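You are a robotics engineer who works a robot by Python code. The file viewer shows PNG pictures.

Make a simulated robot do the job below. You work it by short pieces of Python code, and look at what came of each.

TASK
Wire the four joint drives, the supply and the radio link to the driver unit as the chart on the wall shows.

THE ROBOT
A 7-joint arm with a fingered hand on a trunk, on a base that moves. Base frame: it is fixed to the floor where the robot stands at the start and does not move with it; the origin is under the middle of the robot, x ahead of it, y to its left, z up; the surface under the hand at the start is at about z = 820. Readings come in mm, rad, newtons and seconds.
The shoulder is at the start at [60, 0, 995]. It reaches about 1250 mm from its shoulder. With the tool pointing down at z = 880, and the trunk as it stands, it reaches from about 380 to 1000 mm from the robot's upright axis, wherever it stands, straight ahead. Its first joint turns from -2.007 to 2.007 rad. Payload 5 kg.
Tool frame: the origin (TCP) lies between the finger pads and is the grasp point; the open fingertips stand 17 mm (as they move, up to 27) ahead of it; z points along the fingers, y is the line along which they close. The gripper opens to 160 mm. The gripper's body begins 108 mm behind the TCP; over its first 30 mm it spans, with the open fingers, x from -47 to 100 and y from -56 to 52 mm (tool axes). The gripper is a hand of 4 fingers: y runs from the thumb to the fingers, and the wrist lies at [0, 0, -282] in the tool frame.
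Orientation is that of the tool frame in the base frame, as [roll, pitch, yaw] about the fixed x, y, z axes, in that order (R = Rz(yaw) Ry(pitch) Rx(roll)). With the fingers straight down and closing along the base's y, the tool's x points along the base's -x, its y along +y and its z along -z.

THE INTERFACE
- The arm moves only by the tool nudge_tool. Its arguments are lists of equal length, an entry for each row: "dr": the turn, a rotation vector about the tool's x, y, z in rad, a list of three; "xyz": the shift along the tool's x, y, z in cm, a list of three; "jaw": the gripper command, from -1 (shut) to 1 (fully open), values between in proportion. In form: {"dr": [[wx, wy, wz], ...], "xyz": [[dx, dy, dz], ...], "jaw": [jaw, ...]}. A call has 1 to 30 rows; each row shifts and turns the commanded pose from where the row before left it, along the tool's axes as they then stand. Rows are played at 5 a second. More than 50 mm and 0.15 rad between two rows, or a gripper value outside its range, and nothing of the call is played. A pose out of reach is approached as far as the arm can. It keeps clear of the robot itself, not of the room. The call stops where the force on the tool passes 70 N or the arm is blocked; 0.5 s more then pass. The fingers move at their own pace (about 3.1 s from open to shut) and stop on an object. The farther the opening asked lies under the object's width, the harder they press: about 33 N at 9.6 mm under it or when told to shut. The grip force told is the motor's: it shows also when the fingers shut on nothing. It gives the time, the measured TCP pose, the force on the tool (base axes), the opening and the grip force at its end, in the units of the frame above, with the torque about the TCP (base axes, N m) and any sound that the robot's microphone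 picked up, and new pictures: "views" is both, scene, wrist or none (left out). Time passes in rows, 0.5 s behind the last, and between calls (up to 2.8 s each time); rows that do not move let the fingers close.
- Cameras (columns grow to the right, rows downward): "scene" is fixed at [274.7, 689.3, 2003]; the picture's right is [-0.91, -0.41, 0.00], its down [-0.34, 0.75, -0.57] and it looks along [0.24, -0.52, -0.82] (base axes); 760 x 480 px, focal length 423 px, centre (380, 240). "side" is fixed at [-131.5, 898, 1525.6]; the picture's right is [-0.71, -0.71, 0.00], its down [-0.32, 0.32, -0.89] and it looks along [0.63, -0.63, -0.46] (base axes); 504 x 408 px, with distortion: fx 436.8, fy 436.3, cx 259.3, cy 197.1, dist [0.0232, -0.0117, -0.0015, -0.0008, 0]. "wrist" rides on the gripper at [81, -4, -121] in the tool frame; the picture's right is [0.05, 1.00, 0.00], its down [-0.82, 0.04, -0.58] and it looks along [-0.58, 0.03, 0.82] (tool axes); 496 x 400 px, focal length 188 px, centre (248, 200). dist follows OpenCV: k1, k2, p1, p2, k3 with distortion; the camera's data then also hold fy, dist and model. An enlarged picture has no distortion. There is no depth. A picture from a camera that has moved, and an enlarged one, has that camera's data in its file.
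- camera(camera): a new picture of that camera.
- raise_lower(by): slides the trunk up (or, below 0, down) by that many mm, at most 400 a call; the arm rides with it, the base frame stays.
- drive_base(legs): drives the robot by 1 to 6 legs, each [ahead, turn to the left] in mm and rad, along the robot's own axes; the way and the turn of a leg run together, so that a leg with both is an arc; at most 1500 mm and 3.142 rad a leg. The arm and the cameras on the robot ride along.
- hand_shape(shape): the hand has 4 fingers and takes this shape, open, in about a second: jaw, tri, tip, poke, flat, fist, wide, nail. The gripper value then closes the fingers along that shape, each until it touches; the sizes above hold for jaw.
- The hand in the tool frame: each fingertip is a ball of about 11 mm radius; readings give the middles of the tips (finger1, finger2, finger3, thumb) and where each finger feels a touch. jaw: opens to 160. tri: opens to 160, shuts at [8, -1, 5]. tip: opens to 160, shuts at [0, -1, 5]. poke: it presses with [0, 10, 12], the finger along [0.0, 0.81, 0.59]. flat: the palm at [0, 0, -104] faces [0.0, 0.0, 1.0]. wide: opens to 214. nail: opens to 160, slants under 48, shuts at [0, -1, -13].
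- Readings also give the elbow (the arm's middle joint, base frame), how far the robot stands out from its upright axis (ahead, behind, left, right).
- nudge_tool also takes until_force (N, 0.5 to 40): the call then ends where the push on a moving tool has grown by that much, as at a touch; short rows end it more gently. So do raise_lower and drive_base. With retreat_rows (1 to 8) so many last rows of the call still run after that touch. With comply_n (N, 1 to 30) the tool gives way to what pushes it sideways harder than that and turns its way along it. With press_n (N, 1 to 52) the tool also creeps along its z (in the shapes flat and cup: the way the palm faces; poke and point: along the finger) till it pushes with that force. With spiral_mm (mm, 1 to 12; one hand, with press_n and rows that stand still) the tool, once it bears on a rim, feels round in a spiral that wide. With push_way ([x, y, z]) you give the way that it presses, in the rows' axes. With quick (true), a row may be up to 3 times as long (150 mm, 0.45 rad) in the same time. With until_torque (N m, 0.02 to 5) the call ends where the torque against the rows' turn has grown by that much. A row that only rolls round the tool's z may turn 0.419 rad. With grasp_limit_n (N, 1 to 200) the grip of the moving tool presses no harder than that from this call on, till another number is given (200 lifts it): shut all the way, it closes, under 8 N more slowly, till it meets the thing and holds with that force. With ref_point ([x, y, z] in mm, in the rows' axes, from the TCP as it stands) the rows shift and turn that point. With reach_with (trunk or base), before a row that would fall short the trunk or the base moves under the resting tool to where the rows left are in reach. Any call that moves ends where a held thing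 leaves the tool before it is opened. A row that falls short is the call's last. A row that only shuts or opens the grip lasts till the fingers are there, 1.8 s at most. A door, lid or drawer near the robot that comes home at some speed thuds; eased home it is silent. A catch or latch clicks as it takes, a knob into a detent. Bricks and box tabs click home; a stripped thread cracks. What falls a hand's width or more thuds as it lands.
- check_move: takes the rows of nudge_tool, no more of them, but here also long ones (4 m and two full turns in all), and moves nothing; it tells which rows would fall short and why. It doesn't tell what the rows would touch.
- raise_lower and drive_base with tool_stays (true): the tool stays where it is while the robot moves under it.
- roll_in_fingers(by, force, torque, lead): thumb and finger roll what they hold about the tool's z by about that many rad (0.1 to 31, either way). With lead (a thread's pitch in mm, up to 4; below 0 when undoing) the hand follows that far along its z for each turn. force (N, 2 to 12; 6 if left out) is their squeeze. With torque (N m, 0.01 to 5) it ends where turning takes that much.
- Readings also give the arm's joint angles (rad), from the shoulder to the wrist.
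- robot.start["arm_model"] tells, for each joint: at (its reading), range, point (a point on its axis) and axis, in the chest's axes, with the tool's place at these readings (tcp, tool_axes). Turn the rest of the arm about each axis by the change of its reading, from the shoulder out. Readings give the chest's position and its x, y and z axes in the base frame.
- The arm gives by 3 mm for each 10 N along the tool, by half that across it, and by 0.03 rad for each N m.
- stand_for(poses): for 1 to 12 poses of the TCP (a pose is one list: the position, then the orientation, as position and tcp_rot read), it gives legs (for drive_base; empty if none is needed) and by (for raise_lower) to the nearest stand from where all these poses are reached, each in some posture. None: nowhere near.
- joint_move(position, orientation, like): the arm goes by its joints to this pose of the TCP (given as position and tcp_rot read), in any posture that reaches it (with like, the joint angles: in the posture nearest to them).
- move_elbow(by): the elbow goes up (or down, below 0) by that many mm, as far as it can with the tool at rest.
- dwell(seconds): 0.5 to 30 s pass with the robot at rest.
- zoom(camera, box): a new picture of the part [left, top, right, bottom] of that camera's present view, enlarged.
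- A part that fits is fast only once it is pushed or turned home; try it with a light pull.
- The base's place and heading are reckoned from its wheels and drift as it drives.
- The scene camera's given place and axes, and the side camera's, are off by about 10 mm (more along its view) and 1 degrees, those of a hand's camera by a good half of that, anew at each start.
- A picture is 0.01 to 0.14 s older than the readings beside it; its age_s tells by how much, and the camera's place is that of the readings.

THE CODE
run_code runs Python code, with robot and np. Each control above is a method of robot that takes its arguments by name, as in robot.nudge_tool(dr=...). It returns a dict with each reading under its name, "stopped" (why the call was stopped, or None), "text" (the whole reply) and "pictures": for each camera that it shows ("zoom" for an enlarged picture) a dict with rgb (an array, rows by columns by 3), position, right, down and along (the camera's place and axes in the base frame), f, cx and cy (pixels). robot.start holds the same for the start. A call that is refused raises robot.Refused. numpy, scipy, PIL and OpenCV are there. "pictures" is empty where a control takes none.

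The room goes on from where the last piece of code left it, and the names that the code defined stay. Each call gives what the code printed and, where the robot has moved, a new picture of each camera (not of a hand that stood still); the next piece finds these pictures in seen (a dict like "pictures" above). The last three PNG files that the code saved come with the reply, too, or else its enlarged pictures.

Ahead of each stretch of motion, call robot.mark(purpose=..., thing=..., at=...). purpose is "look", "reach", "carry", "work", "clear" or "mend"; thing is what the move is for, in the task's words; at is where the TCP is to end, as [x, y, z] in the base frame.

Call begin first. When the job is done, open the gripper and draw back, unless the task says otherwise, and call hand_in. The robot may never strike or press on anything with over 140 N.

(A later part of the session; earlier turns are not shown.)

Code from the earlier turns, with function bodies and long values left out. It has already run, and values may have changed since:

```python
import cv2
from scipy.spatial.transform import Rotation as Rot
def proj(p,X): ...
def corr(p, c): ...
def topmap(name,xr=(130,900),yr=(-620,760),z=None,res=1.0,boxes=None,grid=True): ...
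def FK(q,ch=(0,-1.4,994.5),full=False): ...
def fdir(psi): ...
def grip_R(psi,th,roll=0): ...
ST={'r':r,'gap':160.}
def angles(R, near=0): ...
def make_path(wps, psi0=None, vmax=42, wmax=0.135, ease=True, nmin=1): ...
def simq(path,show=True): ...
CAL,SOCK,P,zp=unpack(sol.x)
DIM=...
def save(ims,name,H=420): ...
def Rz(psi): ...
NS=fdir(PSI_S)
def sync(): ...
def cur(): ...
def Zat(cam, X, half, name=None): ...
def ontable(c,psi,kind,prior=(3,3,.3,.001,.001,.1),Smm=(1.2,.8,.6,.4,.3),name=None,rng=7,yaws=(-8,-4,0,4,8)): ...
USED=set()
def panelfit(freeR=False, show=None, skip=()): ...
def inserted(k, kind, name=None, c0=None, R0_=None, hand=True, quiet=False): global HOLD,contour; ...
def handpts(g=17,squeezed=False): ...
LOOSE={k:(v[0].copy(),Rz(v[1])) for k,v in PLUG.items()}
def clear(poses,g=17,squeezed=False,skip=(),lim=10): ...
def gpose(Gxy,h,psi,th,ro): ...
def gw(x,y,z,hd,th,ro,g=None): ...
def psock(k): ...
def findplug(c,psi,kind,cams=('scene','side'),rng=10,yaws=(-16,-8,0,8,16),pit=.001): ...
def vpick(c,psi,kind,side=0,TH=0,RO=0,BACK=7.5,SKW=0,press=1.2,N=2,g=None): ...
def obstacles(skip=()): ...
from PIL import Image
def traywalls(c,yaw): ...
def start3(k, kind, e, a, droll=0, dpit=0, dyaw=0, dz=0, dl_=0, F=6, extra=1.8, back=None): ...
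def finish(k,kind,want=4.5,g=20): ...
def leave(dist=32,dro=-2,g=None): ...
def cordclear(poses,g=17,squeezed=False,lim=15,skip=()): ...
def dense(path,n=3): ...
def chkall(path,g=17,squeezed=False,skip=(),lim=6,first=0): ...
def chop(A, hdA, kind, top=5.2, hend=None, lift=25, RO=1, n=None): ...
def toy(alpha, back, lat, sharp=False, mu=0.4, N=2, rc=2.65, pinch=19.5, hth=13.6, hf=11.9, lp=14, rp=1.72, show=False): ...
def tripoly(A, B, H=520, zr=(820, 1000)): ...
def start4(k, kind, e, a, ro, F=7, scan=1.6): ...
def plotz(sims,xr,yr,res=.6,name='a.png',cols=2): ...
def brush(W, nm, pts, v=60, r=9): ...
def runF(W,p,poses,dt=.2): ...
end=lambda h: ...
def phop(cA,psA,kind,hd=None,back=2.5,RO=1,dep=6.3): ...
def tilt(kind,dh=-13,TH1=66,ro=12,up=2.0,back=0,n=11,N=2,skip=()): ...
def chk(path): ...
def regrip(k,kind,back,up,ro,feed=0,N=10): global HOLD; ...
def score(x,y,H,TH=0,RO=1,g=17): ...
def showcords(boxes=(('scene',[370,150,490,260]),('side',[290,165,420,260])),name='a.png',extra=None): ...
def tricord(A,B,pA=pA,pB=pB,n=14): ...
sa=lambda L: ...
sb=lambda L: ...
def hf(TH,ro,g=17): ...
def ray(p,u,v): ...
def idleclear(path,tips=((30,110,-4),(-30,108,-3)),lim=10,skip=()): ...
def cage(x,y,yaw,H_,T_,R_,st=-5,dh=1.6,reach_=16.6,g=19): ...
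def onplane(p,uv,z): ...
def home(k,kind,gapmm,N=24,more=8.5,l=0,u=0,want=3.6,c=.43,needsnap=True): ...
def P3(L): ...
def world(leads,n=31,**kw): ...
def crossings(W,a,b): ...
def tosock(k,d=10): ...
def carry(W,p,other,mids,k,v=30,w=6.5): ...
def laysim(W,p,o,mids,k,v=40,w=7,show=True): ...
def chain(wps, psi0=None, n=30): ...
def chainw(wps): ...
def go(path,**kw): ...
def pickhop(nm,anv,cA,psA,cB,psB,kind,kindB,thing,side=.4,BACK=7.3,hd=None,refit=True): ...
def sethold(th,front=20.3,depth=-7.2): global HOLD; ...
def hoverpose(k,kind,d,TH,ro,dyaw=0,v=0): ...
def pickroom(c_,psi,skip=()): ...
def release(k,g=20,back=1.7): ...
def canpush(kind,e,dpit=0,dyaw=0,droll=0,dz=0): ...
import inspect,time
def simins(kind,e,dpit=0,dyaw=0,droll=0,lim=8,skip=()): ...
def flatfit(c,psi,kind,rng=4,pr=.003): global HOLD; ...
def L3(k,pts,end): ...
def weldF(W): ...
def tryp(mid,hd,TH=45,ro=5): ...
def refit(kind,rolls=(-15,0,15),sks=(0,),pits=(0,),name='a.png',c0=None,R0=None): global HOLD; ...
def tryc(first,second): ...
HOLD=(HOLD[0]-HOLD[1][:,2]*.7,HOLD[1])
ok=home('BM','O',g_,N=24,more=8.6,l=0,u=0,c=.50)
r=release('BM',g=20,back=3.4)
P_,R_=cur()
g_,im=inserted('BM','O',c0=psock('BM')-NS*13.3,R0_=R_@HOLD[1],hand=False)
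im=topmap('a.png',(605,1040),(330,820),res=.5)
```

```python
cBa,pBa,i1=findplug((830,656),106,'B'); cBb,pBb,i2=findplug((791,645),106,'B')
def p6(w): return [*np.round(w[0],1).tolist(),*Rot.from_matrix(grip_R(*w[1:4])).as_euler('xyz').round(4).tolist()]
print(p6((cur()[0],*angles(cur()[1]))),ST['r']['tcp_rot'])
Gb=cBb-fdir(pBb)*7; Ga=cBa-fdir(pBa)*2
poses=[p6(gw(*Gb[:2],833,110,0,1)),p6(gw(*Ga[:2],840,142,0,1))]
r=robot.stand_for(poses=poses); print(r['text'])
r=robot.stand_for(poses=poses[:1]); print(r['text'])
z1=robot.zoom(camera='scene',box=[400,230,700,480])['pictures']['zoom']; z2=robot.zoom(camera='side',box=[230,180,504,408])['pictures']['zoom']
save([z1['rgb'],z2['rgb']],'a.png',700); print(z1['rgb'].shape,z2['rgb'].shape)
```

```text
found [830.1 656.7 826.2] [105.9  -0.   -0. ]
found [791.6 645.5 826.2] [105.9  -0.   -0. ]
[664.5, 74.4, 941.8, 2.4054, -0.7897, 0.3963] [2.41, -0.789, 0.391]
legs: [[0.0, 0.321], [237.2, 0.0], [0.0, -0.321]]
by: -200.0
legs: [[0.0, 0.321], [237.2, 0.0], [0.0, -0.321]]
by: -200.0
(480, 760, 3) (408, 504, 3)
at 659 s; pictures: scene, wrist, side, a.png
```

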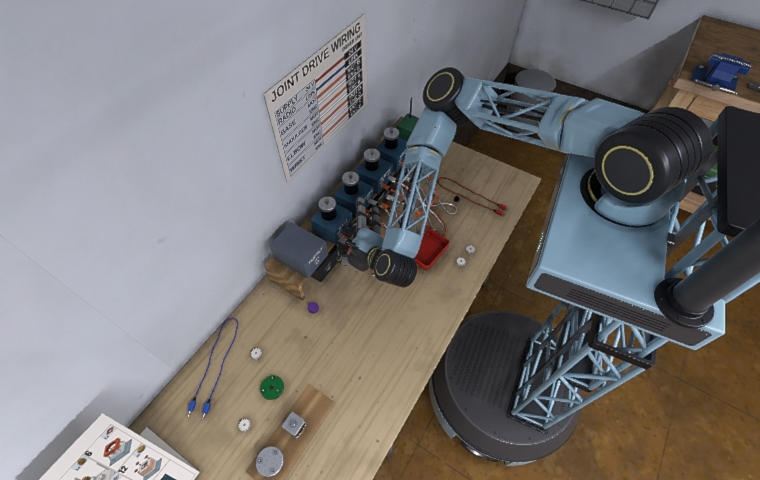

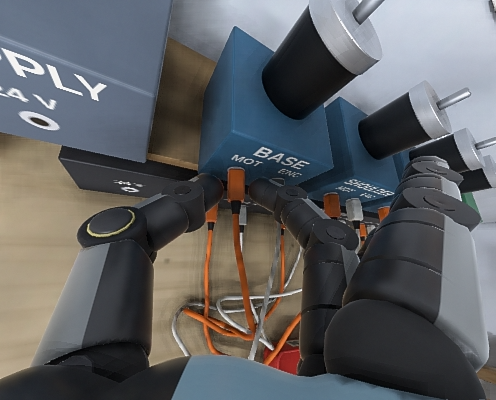

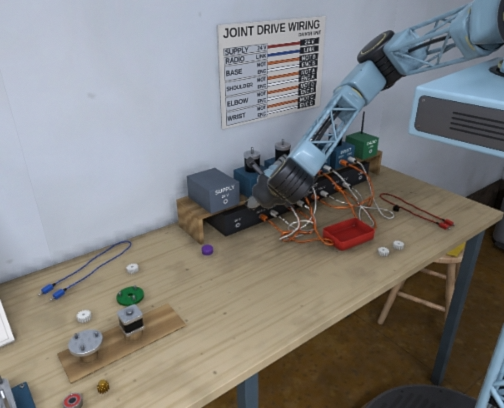

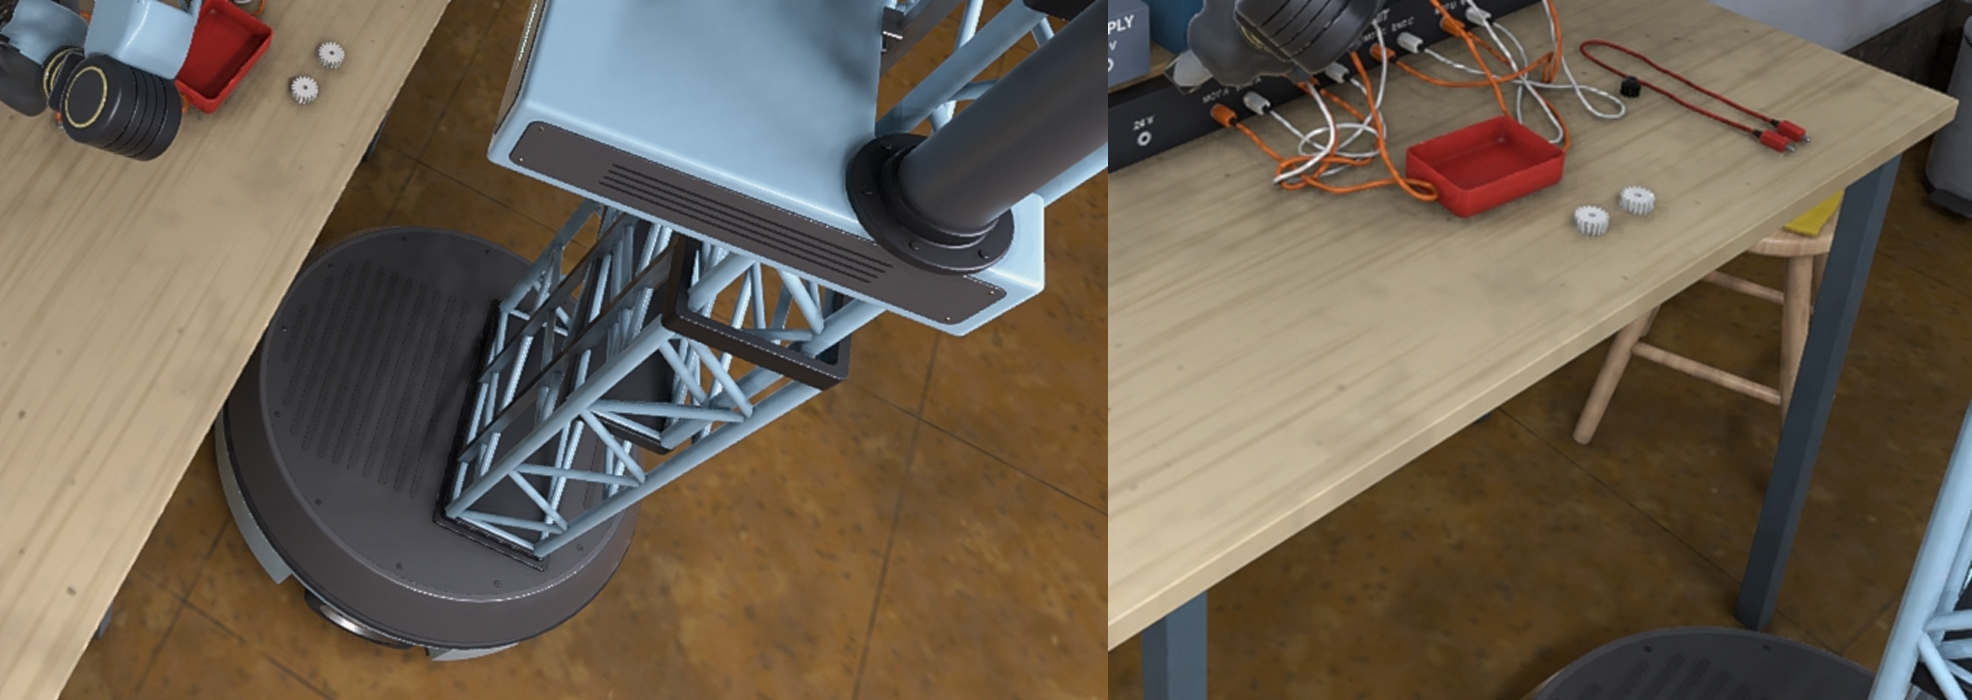

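```python
pS=corr(z1,CAL['scene']); pD=corr(z2,CAL['side']); s1=700/480; s2=700/408
f1=lambda u,v:(u/s1,v/s1); f2=lambda u,v:((u-1108)/s2,v/s2)
print('right leg foot',onplane(pD,f2(1757,628),0).round(),'stool foot',onplane(pD,f2(1582,443),0).round())
for z in (250,300,350,400): print(z,'col FL',onplane(pS,f1(436,520),z).round(),'FR',onplane(pS,f1(497,300),z).round(),'BL',onplane(pS,f1(545,570),z).round())
for z in (1230,1280,1330): print(z,'chest FL top',onplane(pS,f1(505,125),z).round(),'BL',onplane(pS,f1(1000,268),z).round())
print('table corner',onplane(pD,f2(1957,100),820.2).round(), 'table back right',onplane(pD,f2(1700,3),820.2).round())
# left leg: seen under the front edge in both views
ra=lambda p,uv:(p['position'],ray(p,*uv))
for z in (500,600,700,760): print(z,onplane(pD,f2(1175,640),z).round(),onplane(pS,f1(103,620),z).round())
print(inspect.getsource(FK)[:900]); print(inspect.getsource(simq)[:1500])
```

```text
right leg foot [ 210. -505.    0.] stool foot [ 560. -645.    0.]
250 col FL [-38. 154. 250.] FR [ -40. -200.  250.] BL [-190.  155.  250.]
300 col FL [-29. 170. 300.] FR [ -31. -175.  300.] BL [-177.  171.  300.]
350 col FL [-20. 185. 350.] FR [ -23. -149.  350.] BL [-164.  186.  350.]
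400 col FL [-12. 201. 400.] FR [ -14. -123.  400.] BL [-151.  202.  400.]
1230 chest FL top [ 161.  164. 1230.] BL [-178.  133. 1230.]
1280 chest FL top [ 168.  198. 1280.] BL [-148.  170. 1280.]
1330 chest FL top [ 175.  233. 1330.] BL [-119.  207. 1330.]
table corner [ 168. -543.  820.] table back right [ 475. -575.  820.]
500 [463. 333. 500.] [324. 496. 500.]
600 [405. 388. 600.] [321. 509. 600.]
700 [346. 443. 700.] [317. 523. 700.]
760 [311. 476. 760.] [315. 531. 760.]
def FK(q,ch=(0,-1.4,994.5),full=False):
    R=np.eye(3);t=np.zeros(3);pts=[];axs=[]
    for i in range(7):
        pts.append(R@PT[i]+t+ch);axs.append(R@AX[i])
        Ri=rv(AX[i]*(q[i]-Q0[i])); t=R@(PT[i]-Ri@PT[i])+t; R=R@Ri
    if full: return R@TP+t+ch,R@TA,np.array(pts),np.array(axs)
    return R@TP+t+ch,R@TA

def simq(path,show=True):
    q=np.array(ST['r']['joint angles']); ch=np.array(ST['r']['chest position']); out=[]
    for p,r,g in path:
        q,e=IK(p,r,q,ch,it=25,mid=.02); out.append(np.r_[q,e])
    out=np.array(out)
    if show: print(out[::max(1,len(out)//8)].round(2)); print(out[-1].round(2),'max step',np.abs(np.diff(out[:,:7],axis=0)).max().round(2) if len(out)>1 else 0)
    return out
at 659 s; pictures: none, as the robot has not moved
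```

```python
cRa,pRa,i1=findplug((258,-354),171,'R'); cRb,pRb,i2=findplug((264,-315),171,'R'); save(i1+i2,'a.png',300)
pre=[leave(30,0),gw(580,20,1020,-10,45,20),gw(520,-250,1020,-30,25,10)]
def tst(x,y,h0,dh,via,TH=65,ro=10,h=840):
    w=pre+via+[gw(x,y,870,h0,0,1),gw(x,y,h,h0,0,1),gw(x,y,h,h0+dh/3,TH/3,ro*.45),gw(x,y,h,h0+dh*2/3,TH*2/3,ro*.75),gw(x,y,h,h0+dh,TH,ro)]
    return len(w),chainw(w)[:150]
for h0,dh in ((171,-12),(171,-35),(145,-20)):
    print('left turn',h0,dh,tst(262,-335,h0,dh,[gw(400,-340,950,50,5,2),gw(330,-340,920,120,0,1)]))
for h0,dh in ((-189,-12),(-189,0),(-189,20),(-165,0),(-160,20),(-189,-35)):
    print('right turn',h0,dh,tst(262,-335,h0,dh,[gw(400,-340,950,-80,5,2),gw(330,-340,920,-140,0,1)]))
```

```text
found [ 262.5 -345.3  826.4] [166.9  -0.   -0. ]
found [ 265.9 -314.7  826.6] [172.1  -0.   -0. ]
left turn 171 -12 (10, 'every row is in reach')
left turn 171 -35 (10, 'every row is in reach')
left turn 145 -20 (10, 'every row is in reach')
right turn -189 -12 (10, 'every row is in reach')
right turn -189 0 (10, 'every row is in reach')
right turn -189 20 (10, 'every row is in reach')
right turn -165 0 (10, 'every row is in reach')
right turn -160 20 (10, 'every row is in reach')
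right turn -189 -35 (10, 'every row is in reach')
at 659 s; pictures: scene, wrist, side, a.png
```

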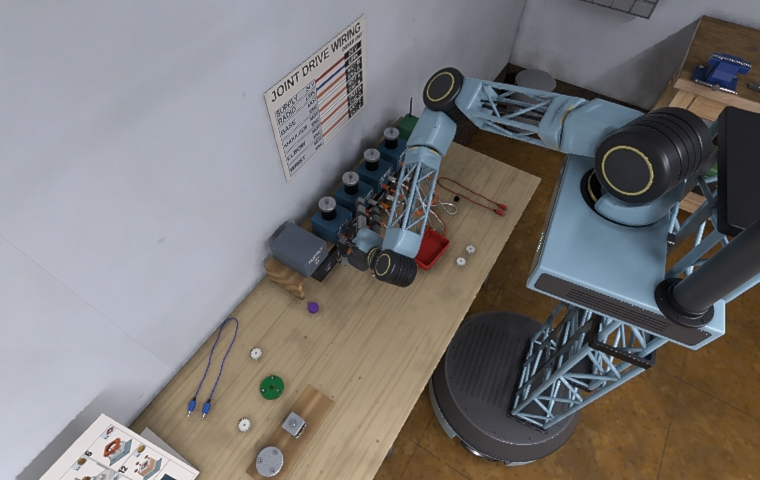

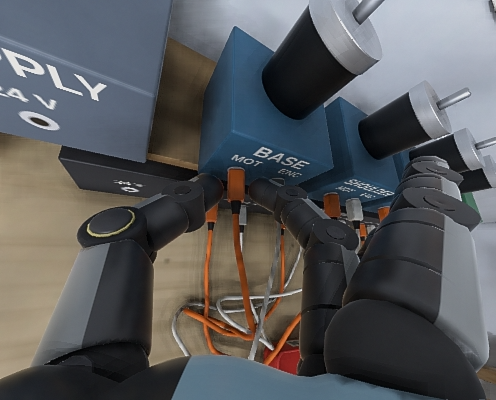

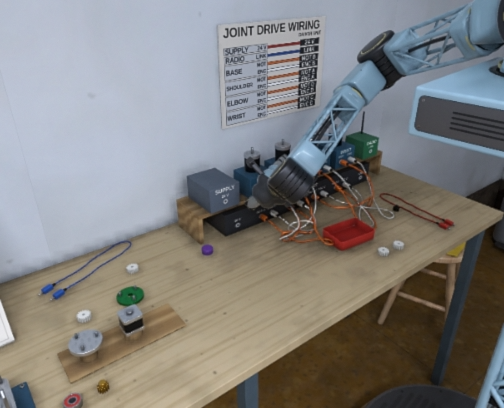

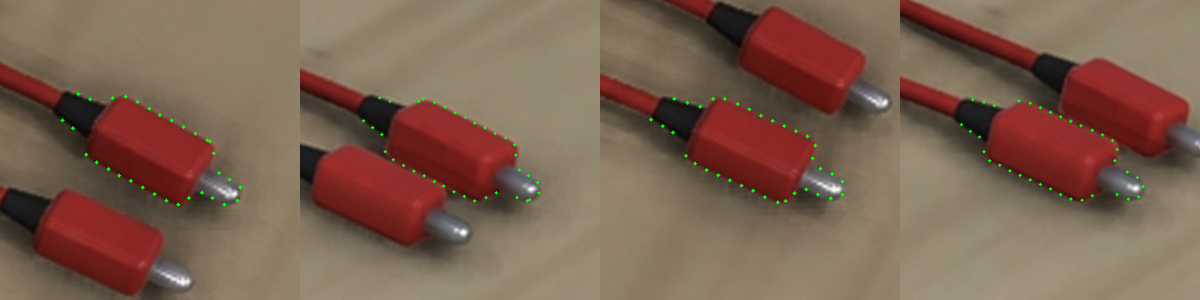

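```python
LOOSE['Ra']=(cRa,Rz(pRa)); LOOSE['Rb']=(cRb,Rz(pRb)); LOOSE['Ba']=(cBa,Rz(pBa)); LOOSE['Bb']=(cBb,Rz(pBb))
appr=[leave(30,0),gw(595,125,1000,12,45,20,18),gw(545,310,1010,70,16,6,17),gw(520,510,985,116,0,1,16.4)]
path=make_path(appr); chkall(path); t=chk(path); print(t)
print(clear([(path[-1][0]+[d,0,0],path[-1][1]) for d in (0,100,190)],lim=70))
if 'every' in t:
    robot.mark(purpose='reach',thing='blue lead (RADIO LINK - LINK), first plug',at=[793,639,838])
    r=go(path)
    if not r['stopped']:
        r=robot.drive_base(legs=[[190,0]]); print(r['text'])
```

```text
20 rows {'BM/ftip': -0.9, 'BM/ttip': 0.0, 'BMboot/ftip': 4.5, 'BMboot/ttip': 4.1, 'module/tnail': 5.9} {}
every row is in reach
{'wall/f3': 65.1}
20 rows: every row is in reach
t 663.8 P [520.2 509.6 990.4] ang [115.9   0.2   0.8] F [0.1, 0.1, 0.4] T [0.02, 0.05, 0.0] gap 15.6 grip 0.0 stop None
    fingertips: [[30.0, 124.1, -15.5], [0.8, 18.9, 5.8], [-30.0, 125.2, -15.3], [-0.1, -21.3, 5.0]]
    joint angles: [-0.159, 1.421, 1.009, 1.67, 1.672, -0.993, -1.833]
    elbow: [545.5, 117.5, 1517.7]
    joints allow a turn about the tool's z of: [5.411, -1.047]
    off aim [ 0.84 -0.41 -0.49] [ 0.16  0.26 -0.13]
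t: 665.5
position: [707.2, 510.5, 990.8]
tcp_rot: [3.126, -0.004, 2.023]
force: [0.9, 0.2, 0.6]
ft_torque: [-0.01, 0.05, 0.01]
finger_gap: 15.5
finger_force: 0.2
shape: tip
fingertips: [[30.0, 124.1, -15.5], [0.8, 18.9, 5.8], [-30.0, 125.2, -15.3], [-0.1, -21.3, 5.0]]
joint angles: [-0.159, 1.419, 1.007, 1.674, 1.667, -0.991, -1.829]
elbow: [732.8, 115.4, 1517.1]
trunk travel left (down, up): [-821.0, 169.0]
robot x, y, heading: [189.1, -1.3, 0.0]
stands out: [664.0, 310.0, 607.0, 350.0]
chest position: [186.8, -0.1, 1464.8]
chest axes: [[1.0, 0.0014, -0.0007], [-0.0014, 1.0, -0.0003], [0.0007, 0.0003, 1.0]]
at 666 s; pictures: scene, wrist, side
```

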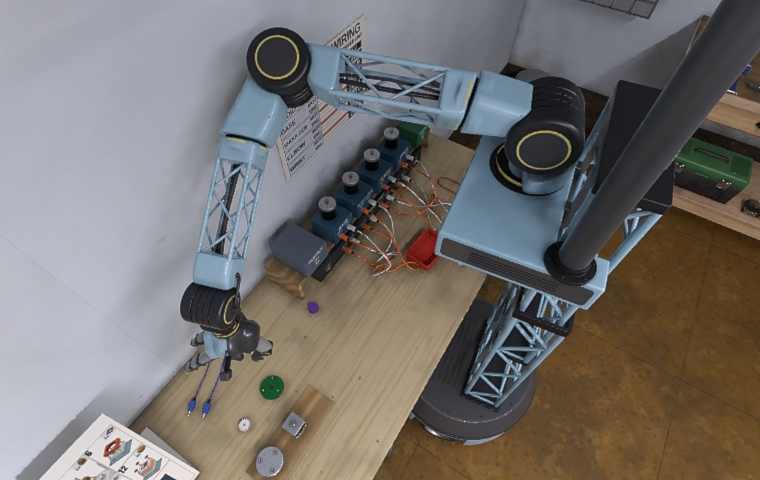

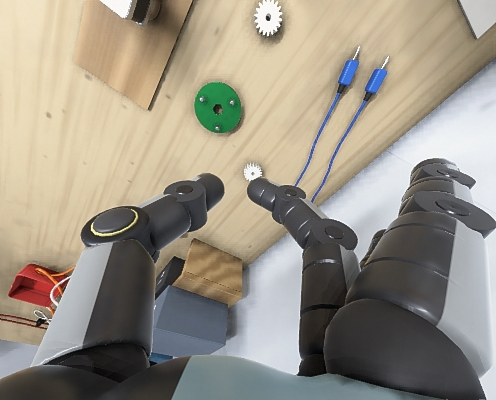

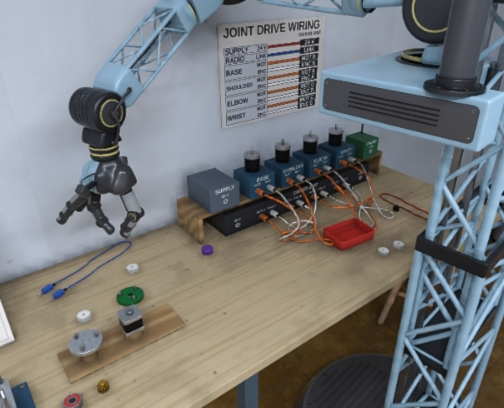

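```python
Pb,Rb_=cur(); cmd0=ST['cmd']; ST['r']=r; sync(); ST['cmd']=(cmd0[0]+np.array([188.1,-1.4,0]),cmd0[1]); print(cur()[0],ST['cmd'][0])
cA,psA,i1=ontable(cBb,pBb,'B',rng=10); cB,psB,i2=ontable(cBa,pBa,'B',rng=10)
pw=Zat('wrist',np.array([900,600,820.]),130); save([i1,i2,pw['rgb']],'a.png',500); print(pw['rgb'].shape)
```

```text
[707.4757 511.4667 990.1438] [708.1067 508.6033 990.3009]
on table [795.02 644.16 825.35] [105.8   0.   -0. ]
on table [833.44 655.22 825.57] [105.8   0.   -0. ]
(400, 496, 3)
at 666 s; pictures: a.png
```

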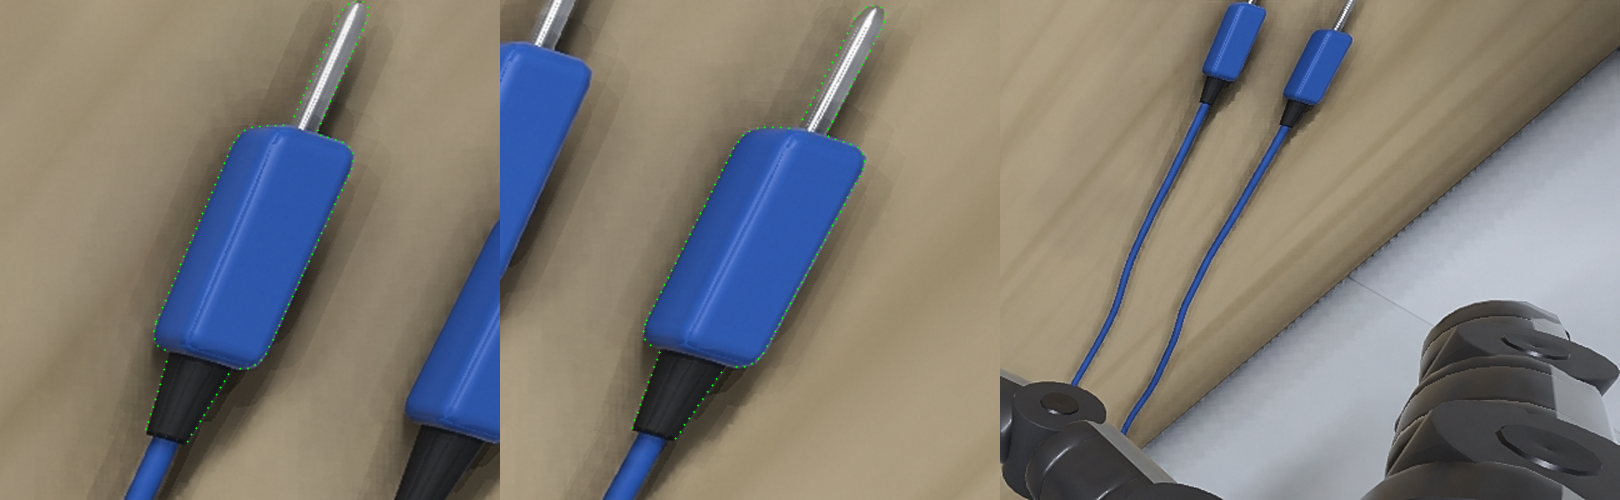

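```python
g=lambda u,v:((u-1000)/1.25,v/1.25)
for uv in ((1150,441),(1350,275),(1610,55)): print('edge',onplane(pw,g(*uv),819.2).round(1))
X1=onplane(pw,g(1352,278),820); X2=onplane(pw,g(1425,321),820); print(X1.round(1),X2.round(1),pw['position'].round(1))
pz=Zat('scene',np.array([925,603,880.]),80); Image.fromarray(cv2.convertScaleAbs(pz['rgb'],alpha=2.2,beta=-230)).save('a.png')
print(pz['position'])
for X in ([927,603,830],[927,603,930]): print(proj(pz,np.array(X,float)))
```

```text
edge [910.9 465.  819.2]
edge [931.2 601.3 819.2]
edge [947.6 723.4 819.2]
[932.9 600.6 820. ] [991.6 603.9 820. ] [ 675.3  583.8 1110.6]
[ 271.0128  695.7014 1998.7074]
[422.7157 274.2012]
[330.3045 202.54  ]
at 666 s; pictures: a.png
```

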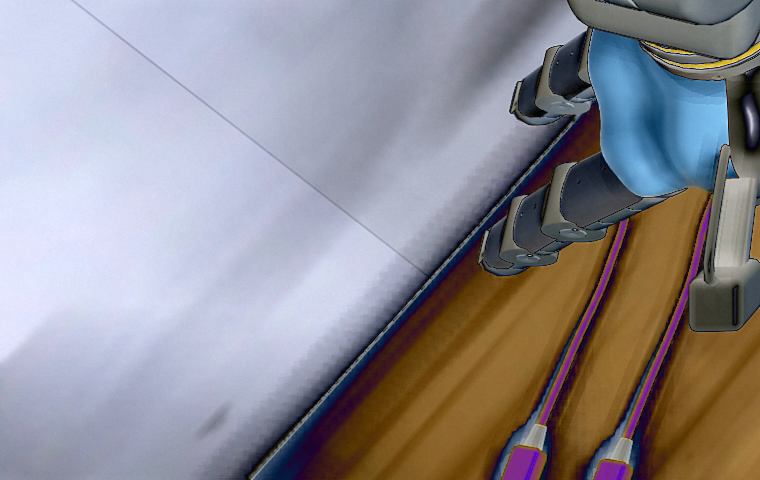

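```python
def hd_(p,uv): d=ray(p,*uv); return np.arctan2(d[1],d[0])
aS=np.mean([hd_(pz,uv) for uv in ((72,0),(250,137.5),(427,274))]); aW=np.mean([hd_(pw,g(*uv)) for uv in ((1352,278),(1425,321))])
print(np.degrees([hd_(pz,uv) for uv in ((72,0),(427,274))]),np.degrees([hd_(pw,g(*uv)) for uv in ((1352,278),(1425,321))]))
S0=pz['position'][:2]+np.array([3.4,-1.4]); W0_=pw['position'][:2]
t=np.linalg.solve(np.array([[np.cos(aS),-np.cos(aW)],[np.sin(aS),-np.sin(aW)]]),W0_-S0); print('seam at',S0+t[0]*np.array([np.cos(aS),np.sin(aS)]))
EW=np.array([931.2,601.3,0]); NW=fdir(-8.05)
def wallgap(pose,g=16.4,idle=(124.7,-15)):
    nm,X0,r_=handpts(g,False); X0=X0.copy()
    X=pose[0]+X0@pose[1].T; d=(EW-X)@NW-r_
    tips=[(EW-(pose[0]+pose[1]@[x,*idle]))@NW-11 for x in (30,-30)]
    m=np.array([n not in ('f1','f3') for n in nm]); i=np.argmin(np.where(m,d,999)); return np.round(tips,1),nm[i],round(d[i],1)
Gb=cA-fdir(psA)*7; Ga=cB-fdir(psB)*2.5
for hd in (106,110,112,115,122): print(hd,wallgap(gpose(Gb,13,hd,0,1)))
for hd in (130,135,140,145): print('Ba',hd,wallgap(gpose(Ga,19,hd,0,1),10,(115,-7)))
```

```text
[-8.0914 -8.1412] [3.748  3.6493]
seam at [932.9411 600.4105]
106 (array([25.6,  1.2]), np.str_('fPIP'), np.float64(73.7))
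110 (array([31.3,  3.1]), np.str_('fPIP'), np.float64(74.8))
112 (array([34.3,  4.3]), np.str_('fPIP'), np.float64(75.5))
115 (array([39.1,  6.4]), np.str_('palm'), np.float64(76.2))
122 (array([51.1, 12.5]), np.str_('palm'), np.float64(75.8))
Ba 130 (array([37.9, -6.8]), np.str_('palm'), np.float64(41.5))
Ba 135 (array([47.3, -0.7]), np.str_('plate'), np.float64(39.9))
Ba 140 (array([57. ,  6.1]), np.str_('plate'), np.float64(38.1))
Ba 145 (array([67. , 13.5]), np.str_('plate'), np.float64(36.7))
at 666 s; pictures: none, as the robot has not moved
```

```python
appr=[gw(755,595,925,120,0,1,16.4),gw(Gb[0]-3,Gb[1],862,116,0,1,16.4)]
path=make_path(appr); print([wallgap(p[:2])[0].min() for p in path]); chkall(path,skip=('wall',))
rest=[gw(*Gb[:2],833,112,0,1),gw(*Ga[:2],840,141,0,1),gw(805,640,1000,141,0,1),gw(790,600,1250,141,0,1),gw(770,500,1450,141,0,1)]
t=chainw(appr+rest); print(t)
sh=188
print(chainw(appr+rest+[gw(600+sh,350,1450,141,0,1),gw(480+sh,0,1450,150,0,1),gw(300+sh,-430,1450,165,0,1)]))
if 'every' in t:
    r=go(path)
    cA,psA,i1=ontable(cA,psA,'B'); cB,psB,i2=ontable(cB,psB,'B'); save([i1,i2],'a.png',420)
```

```text
[np.float64(74.4), np.float64(66.6), np.float64(55.5), np.float64(42.2), np.float64(26.9), np.float64(15.3), np.float64(10.1)]
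7 rows {} {}
every row is in reach
would fall short: row 10 (row 10: joint 6, 7 at its end (1 is at the shoulder); short by 381.0 mm and 0.209 rad; another posture of the arm reaches the last pose; with reach_with the robot looks for a place from which the rows are in reach)
7 rows: every row is in reach
t 667.5 P [790.7 639.3 868.2] ang [115.9   0.1   1. ] F [0.3, 0.0, 0.8] T [0.04, -0.01, -0.02] gap 15.7 grip 0.0 stop None
    fingertips: [[30.0, 124.1, -15.5], [0.8, 18.9, 5.8], [-30.0, 125.2, -15.3], [-0.1, -21.3, 5.0]]
    joint angles: [-0.447, 1.714, 1.03, 0.96, 1.759, -1.038, -2.194]
    elbow: [675.7, 246.8, 1369.9]
    joints allow a turn about the tool's z of: [5.585, -0.698]
    off aim [-3.91  2.14  0.97] [ 0.19 -0.01 -0.12]
on table [794.2  642.97 825.45] [105.9  -0.    0. ]
on table [832.98 654.24 825.41] [105.7  -0.   -0. ]
at 668 s; pictures: scene, wrist, side, a.png
```

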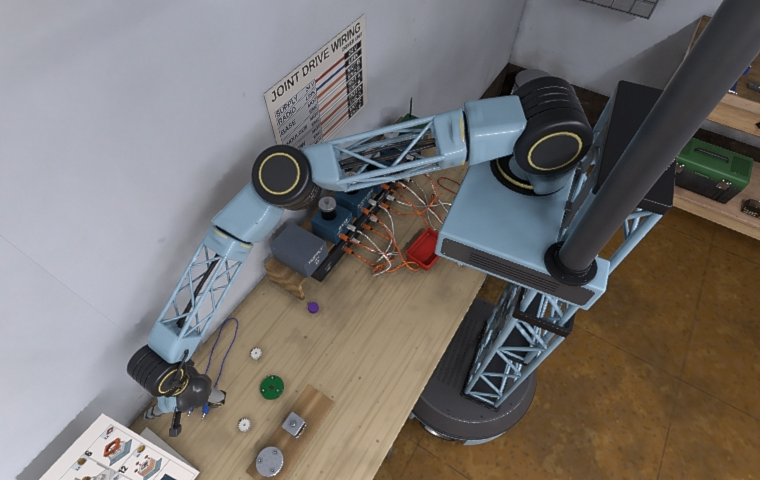

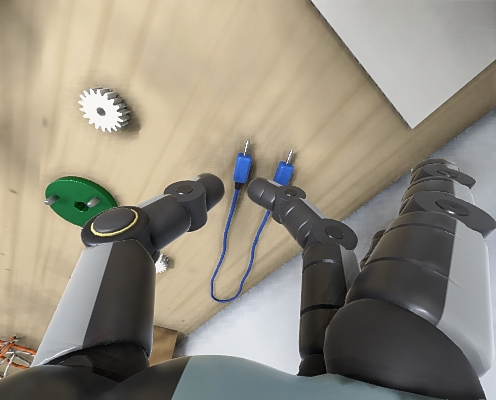

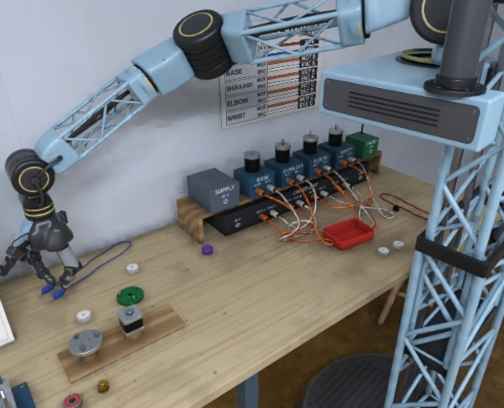

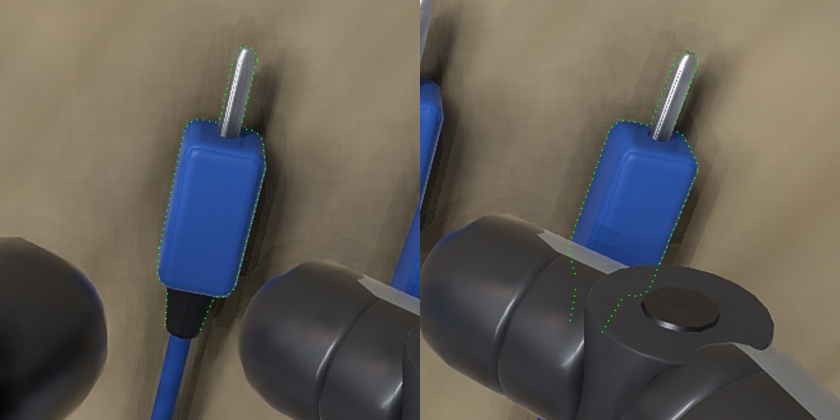

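```python
ST['cmd']=(ST['cmd'][0]+np.array([-3.2,2.2,0]),ST['cmd'][1]); EW=np.array([931.2-.7,601.3-1.1,0])
LOOSE.pop('Bb',None); LOOSE['Ba']=(cB,Rz(psB))
robot.mark(purpose='reach',thing='blue lead (RADIO LINK - LINK), first plug',at=[796,636,838])
cc,RR,i1=vpick(cA,psA,'B',side=.4,RO=1,BACK=6.6,SKW=-6,g=16.6,N=2.2)
print(wallgap(cur(),10,(116,-8)))
u=HOLD[1][:,2]; f=HOLD[1][:,0]; F=np.array([0,15,6.1])-HOLD[0]; T=np.array([0,-17,4.0])-HOLD[0]
print(F@u-6.5,T@u-6.5,13-F@f,13-T@f); ims=[i1]
if max(F@u,T@u)-6.5<2.8 and 16<13-F@f<22.6 and 16<13-T@f<22.6 and 7<ST['r']['finger_gap']<13:
    robot.mark(purpose='carry',thing='blue lead, first plug: firm up the grip',at=[833,652,845])
    c2,R2,i2=phop(cB,psB,'B',hd=141,back=1.5); ims.append(i2); print(wallgap(cur(),10,(116,-8)))
save([i for i in ims if i is not None],'a.png',420)
```

```text
9 rows: every row is in reach
t 669.8 P [794.2 636.3 839.6] ang [111.5  -0.1   0.7] F [-1.4, -0.5, 4.4] T [-0.01, 0.11, 0.01] gap 8.1 grip 2.9 stop None
    mean force: [-1.52, -0.61, 4.58]
    fingertips: [[29.7, 115.1, -6.7], [-0.1, 14.7, 7.3], [-29.7, 115.3, -7.9], [0.0, -17.7, 5.2]]
    touch: [-, [0.8, 6.0, 6.9], -, [-1.7, -15.6, 15.6]]
    joint angles: [-0.468, 1.761, 1.028, 0.885, 1.765, -1.026, -2.162]
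    elbow: [662.0, 252.9, 1351.0]
    joints allow a turn about the tool's z of: [5.411, -0.698]
    off aim [-0.59 -0.47  2.58] [ 0.07  0.26 -0.31]
   tip heights f1 26.4 f2 10.9 f3 27.4 thumb 12.6
plug [793.7 642.4 824.7] [106.7  -0.1   0. ] tool c [ 6.5   0.45 13.56] h by touch [-0.3, 10.4]
   over top: finger 1.1 thumb 2.8 | from front: 18.3 21.0
(array([41.7, 12.1]), np.str_('fPIP'), np.float64(75.8))
1.1457886344533232 2.814764204840671 18.271988062674854 20.96034935108427
at 670 s; pictures: scene, wrist, side, a.png
```

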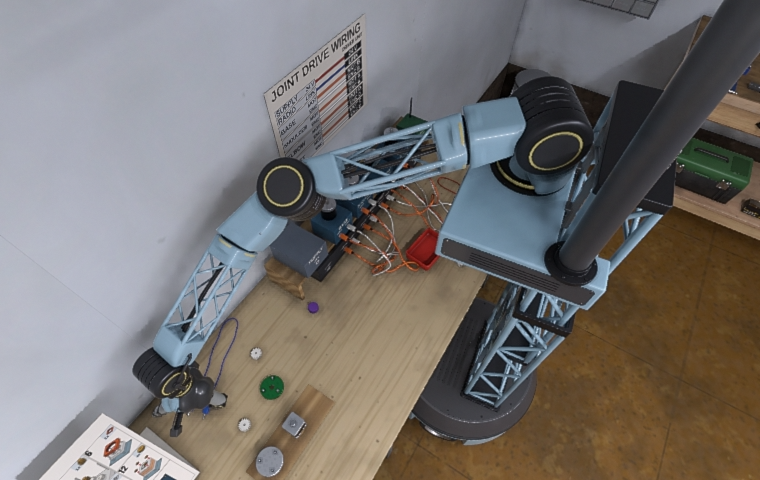

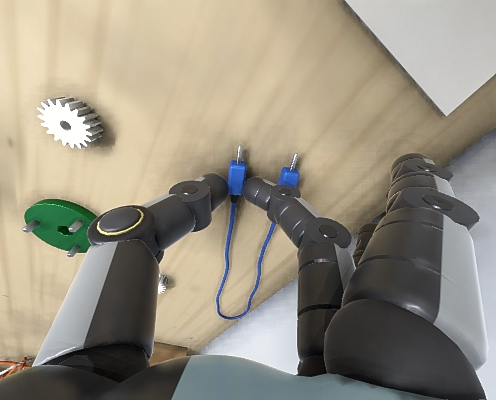

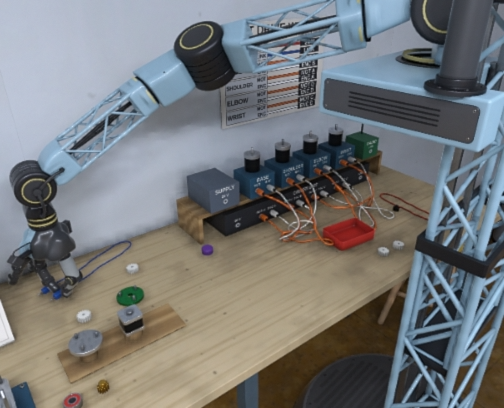

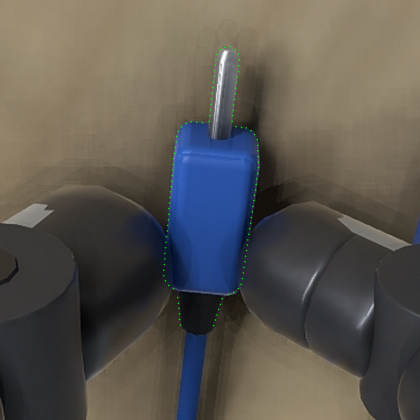

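```python
robot.mark(purpose='carry',thing='blue lead, first plug: firm up the grip',at=[833,652,845])
cB2=cB+np.array([-.5,-.5,0])
c2,R2,i2=phop(cB2,psB,'B',hd=141,back=1.5); print(wallgap(cur(),10,(116,-8))); save([i2],'a.png',450)
```

```text
{'wall/f3': -10.4, 'Ba/ftip': -2.4, 'Ba/ttip': -2.3} {}
11 rows: every row is in reach
t 672.3 P [835.1 651.9 844.6] ang [141.    0.2   0.8] F [-1.4, -1.4, 4.6] T [-0.07, 0.03, -0.07] gap 6.7 grip 2.8 stop None
    fingertips: [[30.1, 114.0, -6.1], [0.7, 14.2, 6.7], [-30.0, 114.9, -6.8], [-0.5, -15.4, 3.6]]
    touch: [-, [0.9, 7.4, 8.0], -, [-3.1, -10.0, 11.6]]
    joint angles: [-0.531, 1.812, 1.107, 0.66, 1.791, -1.082, -2.834]
    elbow: [639.8, 279.6, 1328.4]
    joints allow a turn about the tool's z of: [5.934, -0.175]
    off aim [ 1.91 -0.66  3.19] [0.16 0.09 0.01]
   tip heights f1 33.3 f2 18.5 f3 33.8 thumb 21.1
plug [830.1 657.4 839.3] [136.4  -3.5  -0.3] tool c [7.32 1.   5.94] h by touch [1.4, 7.8]
   over top: finger -6.1 thumb -4.3 | from front: 19.1 21.6
(array([56.8,  5.3]), np.str_('plate'), np.float64(35.8))
at 672 s; pictures: scene, wrist, side, a.png
```

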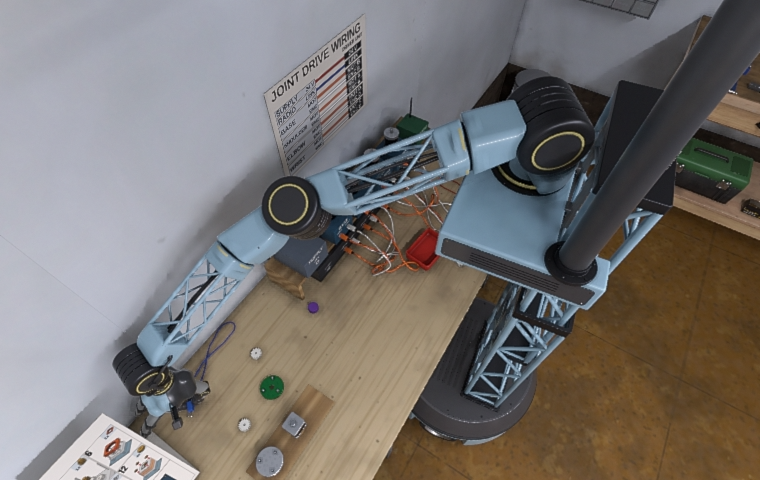

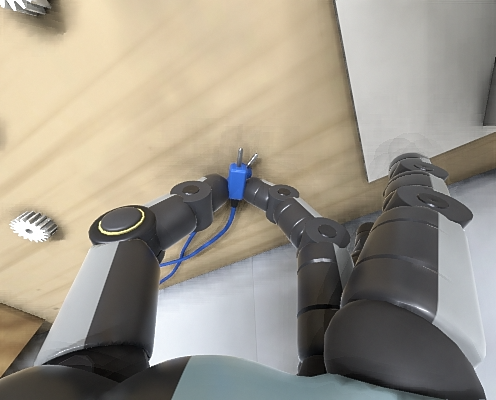

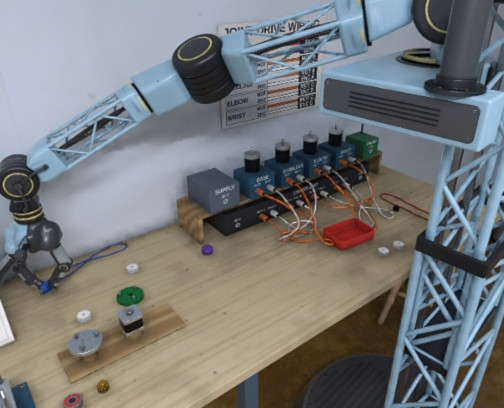

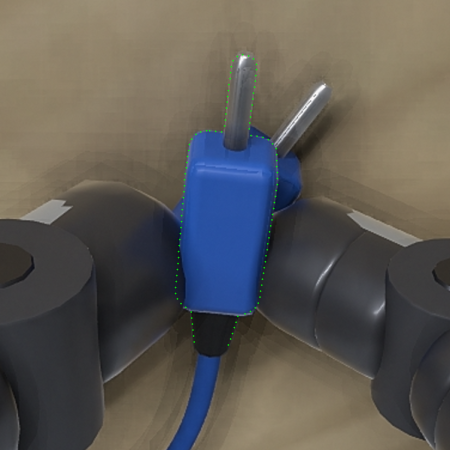

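```python
c1,R1=refit('B',rolls=(0,),sks=(0,))
sh=188
def G_(x,y,z,h,t,r_): return gw(x+sh,y,z,h,t,r_)
lift=[gw(815,645,900,135,0,1),gw(790,600,1250,100,0,1),gw(770,500,1450,85,0,1),G_(580,500,1450,85,0,1)]
def cw(w):
    # long chains: keep within the 4 m limit by checking from the present pose
    try: return chainw(w)[:160]
    except Exception as ex: return 'refused '+str(ex)[:100]
tr=[G_(540,200,1450,60,0,1),G_(500,-150,1450,25,0,1)]
for nm,w in {
 'P':[G_(450,-470,1400,0,0,1),G_(330,-440,1050,0,0,1),G_(262,-345,840,10,0,1),G_(262,-345,840,4,33,7),G_(262,-345,840,-2,65,10),G_(400,-380,900,-8,58,16),G_(590,-397,844,-10,57,22)],
 'P2':[G_(450,-470,1400,0,0,1),G_(330,-440,1050,10,0,1),G_(262,-345,840,20,0,1),G_(262,-345,840,17,33,7),G_(262,-345,840,14,65,10),G_(400,-380,900,-2,58,16),G_(590,-397,844,-10,57,22)],
 'S':[G_(300,-440,1400,0,0,1),G_(400,-440,1050,0,0,1),G_(442,-313,847,0,0,1),G_(442,-313,847,-4,33,7),G_(442,-313,847,-8,65,10),G_(520,-370,900,-8,58,16),G_(590,-397,844,-10,57,22)],
 'Q':[G_(300,-440,1400,-60,0,1),G_(420,-440,1050,-150,0,1),G_(262,-345,840,-193,0,1),G_(262,-345,840,-199,33,7),G_(262,-345,840,-205,65,10)]}.items():
    print(nm,cw(lift+tr+w))
```

```text
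score 0.48 [830.1 657.4 839.2] [136.3  -3.7  -0.1] th -3.5 skew -4.8   over top: finger -6.0 thumb -4.2 | from front: 19.1 21.7
P would fall short: row 10 (row 10: the arm would meet the robot's body; short by 1.0 mm and 0.227 rad; another posture of the arm reaches the last pose; with rea
P2 would fall short: row 10 (row 10: the arm would meet the robot's body; short by 1.0 mm and 0.227 rad; another posture of the arm reaches the last pose; with rea
S would fall short: row 7, 8 (row 7: the arm would meet the robot's body; short by 156.0 mm and 0.192 rad; another posture of the arm reaches the last pose; with 
Q would fall short: row 7, 8 (row 7: the arm would meet the robot's body; short by 153.0 mm and 0.628 rad; another posture of the arm reaches the last pose; with
at 672 s; pictures: scene, wrist, side, a.png
```

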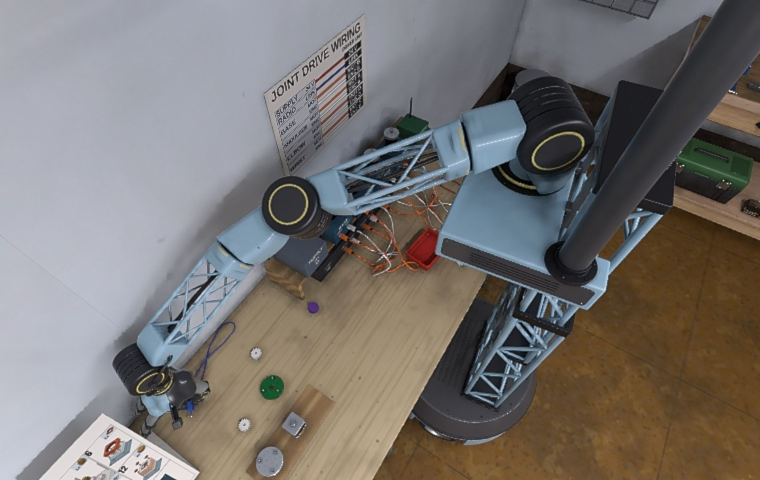

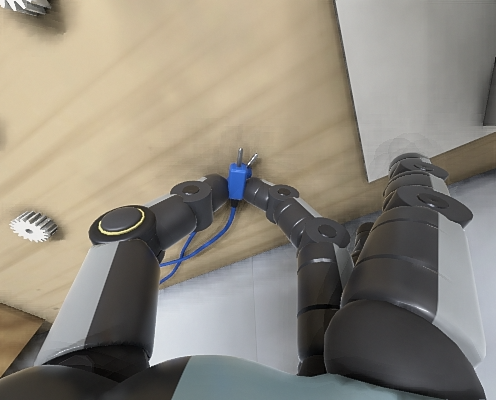

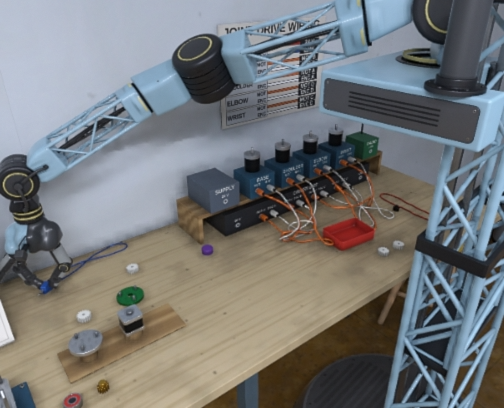

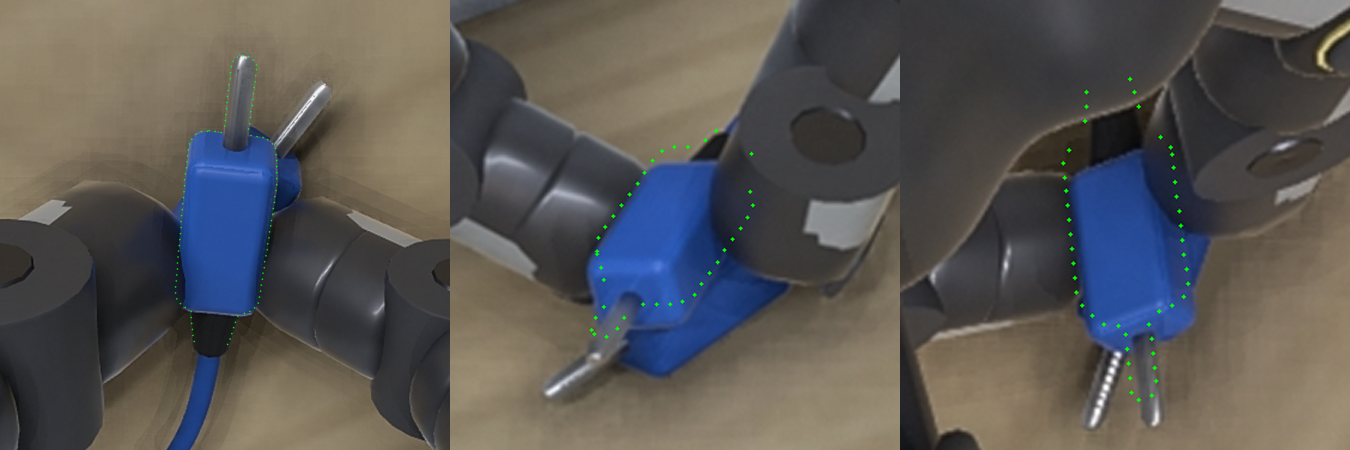

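```python
def prof_(hs,ts,z=1440,L=(300,-440)):
    return [gw(815,645,900,135,3,1),gw(795,610,1200,hs[0],ts[0]*.7,1),gw(770,500,z,hs[0],ts[0],1),G_(580,500,z,hs[0],ts[0],1),G_(540,200,z,hs[1],ts[1],1),G_(480,-150,z,hs[2],ts[2],1),G_(*L,z-60,hs[3],ts[3],1)]
endS=lambda h,t:[G_(420,-450,1100,h*.5,t*.5,1),G_(442,-313,847,0,0,1),G_(442,-313,847,-4,33,7),G_(442,-313,847,-8,65,10),G_(520,-370,900,-8,58,16),G_(590,-397,844,-10,57,22)]
endQ=lambda h,t,hf_:[G_(430,-450,1100,(h+hf_)/2,t*.4,1),G_(262,-345,840,hf_,0,1),G_(262,-345,840,hf_-6,33,7),G_(262,-345,840,hf_-12,65,10)]
for hs,ts in (((90,80,70,70),(45,45,45,45)),((90,80,70,60),(30,30,30,30)),((100,100,100,100),(45,45,45,40)),((110,120,130,140),(45,45,45,45)),((110,120,130,140),(30,30,30,30)),((90,80,60,40),(30,25,20,15))):
    p_=prof_(hs,ts); print(hs,ts,'| transit',cw(p_)[:110]); 
    print('     S',cw(p_+endS(hs[3],ts[3]))[:110]); print('     Q',cw(p_+endQ(hs[3],ts[3],160))[:110])
```

```text
(90, 80, 70, 70) (45, 45, 45, 45) | transit would fall short: row 7 (row 7: the arm would meet the robot's body; short by 201.0 mm and 0.0 rad; another po
     S would fall short: row 7, 8, 9, 10, 11, 12, 13 (row 7: the arm would meet the robot's body; short by 201.0 mm a
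     Q would fall short: row 7, 8, 9, 10, 11 (row 7: the arm would meet the robot's body; short by 201.0 mm and 0.0 r
(90, 80, 70, 60) (30, 30, 30, 30) | transit would fall short: row 7 (row 7: the arm would meet the robot's body; short by 130.0 mm and 0.07 rad; another p
     S would fall short: row 7, 8, 9, 10, 11, 12, 13 (row 7: the arm would meet the robot's body; short by 130.0 mm a
     Q would fall short: row 7, 8, 9, 10, 11 (row 7: the arm would meet the robot's body; short by 130.0 mm and 0.07 
(100, 100, 100, 100) (45, 45, 45, 40) | transit would fall short: row 7 (row 7: the arm would meet the robot's body; short by 111.0 mm and 0.017 rad; another 
     S would fall short: row 7, 8, 9, 10, 11, 12, 13 (row 7: the arm would meet the robot's body; short by 111.0 mm a
     Q would fall short: row 7, 8, 9, 10, 11 (row 7: the arm would meet the robot's body; short by 111.0 mm and 0.017
(110, 120, 130, 140) (45, 45, 45, 45) | transit would fall short: row 7 (row 7: joint 6, 7 at its end (1 is at the shoulder); short by 321.0 mm and 0.175 rad;
     S would fall short: row 7, 8, 9, 10, 11, 12, 13 (row 7: joint 6, 7 at its end (1 is at the shoulder); short by 3
     Q would fall short: row 7, 8, 9, 10, 11 (row 7: joint 6, 7 at its end (1 is at the shoulder); short by 321.0 mm 
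(110, 120, 130, 140) (30, 30, 30, 30) | transit would fall short: row 7 (row 7: joint 6, 7 at its end (1 is at the shoulder); short by 310.0 mm and 0.175 rad;
     S would fall short: row 7, 8, 9, 10, 11, 12, 13 (row 7: joint 6, 7 at its end (1 is at the shoulder); short by 3
     Q would fall short: row 7, 8, 9, 10, 11 (row 7: joint 6, 7 at its end (1 is at the shoulder); short by 310.0 mm 
(90, 80, 60, 40) (30, 25, 20, 15) | transit would fall short: row 7 (row 7: the arm would meet the robot's body; short by 210.0 mm and 0.227 rad; another 
     S would fall short: row 7, 8, 9, 10, 11, 12, 13 (row 7: the arm would meet the robot's body; short by 210.0 mm a
     Q would fall short: row 7, 8, 9, 10, 11 (row 7: the arm would meet the robot's body; short by 210.0 mm and 0.227
at 672 s; pictures: scene, wrist, side
```

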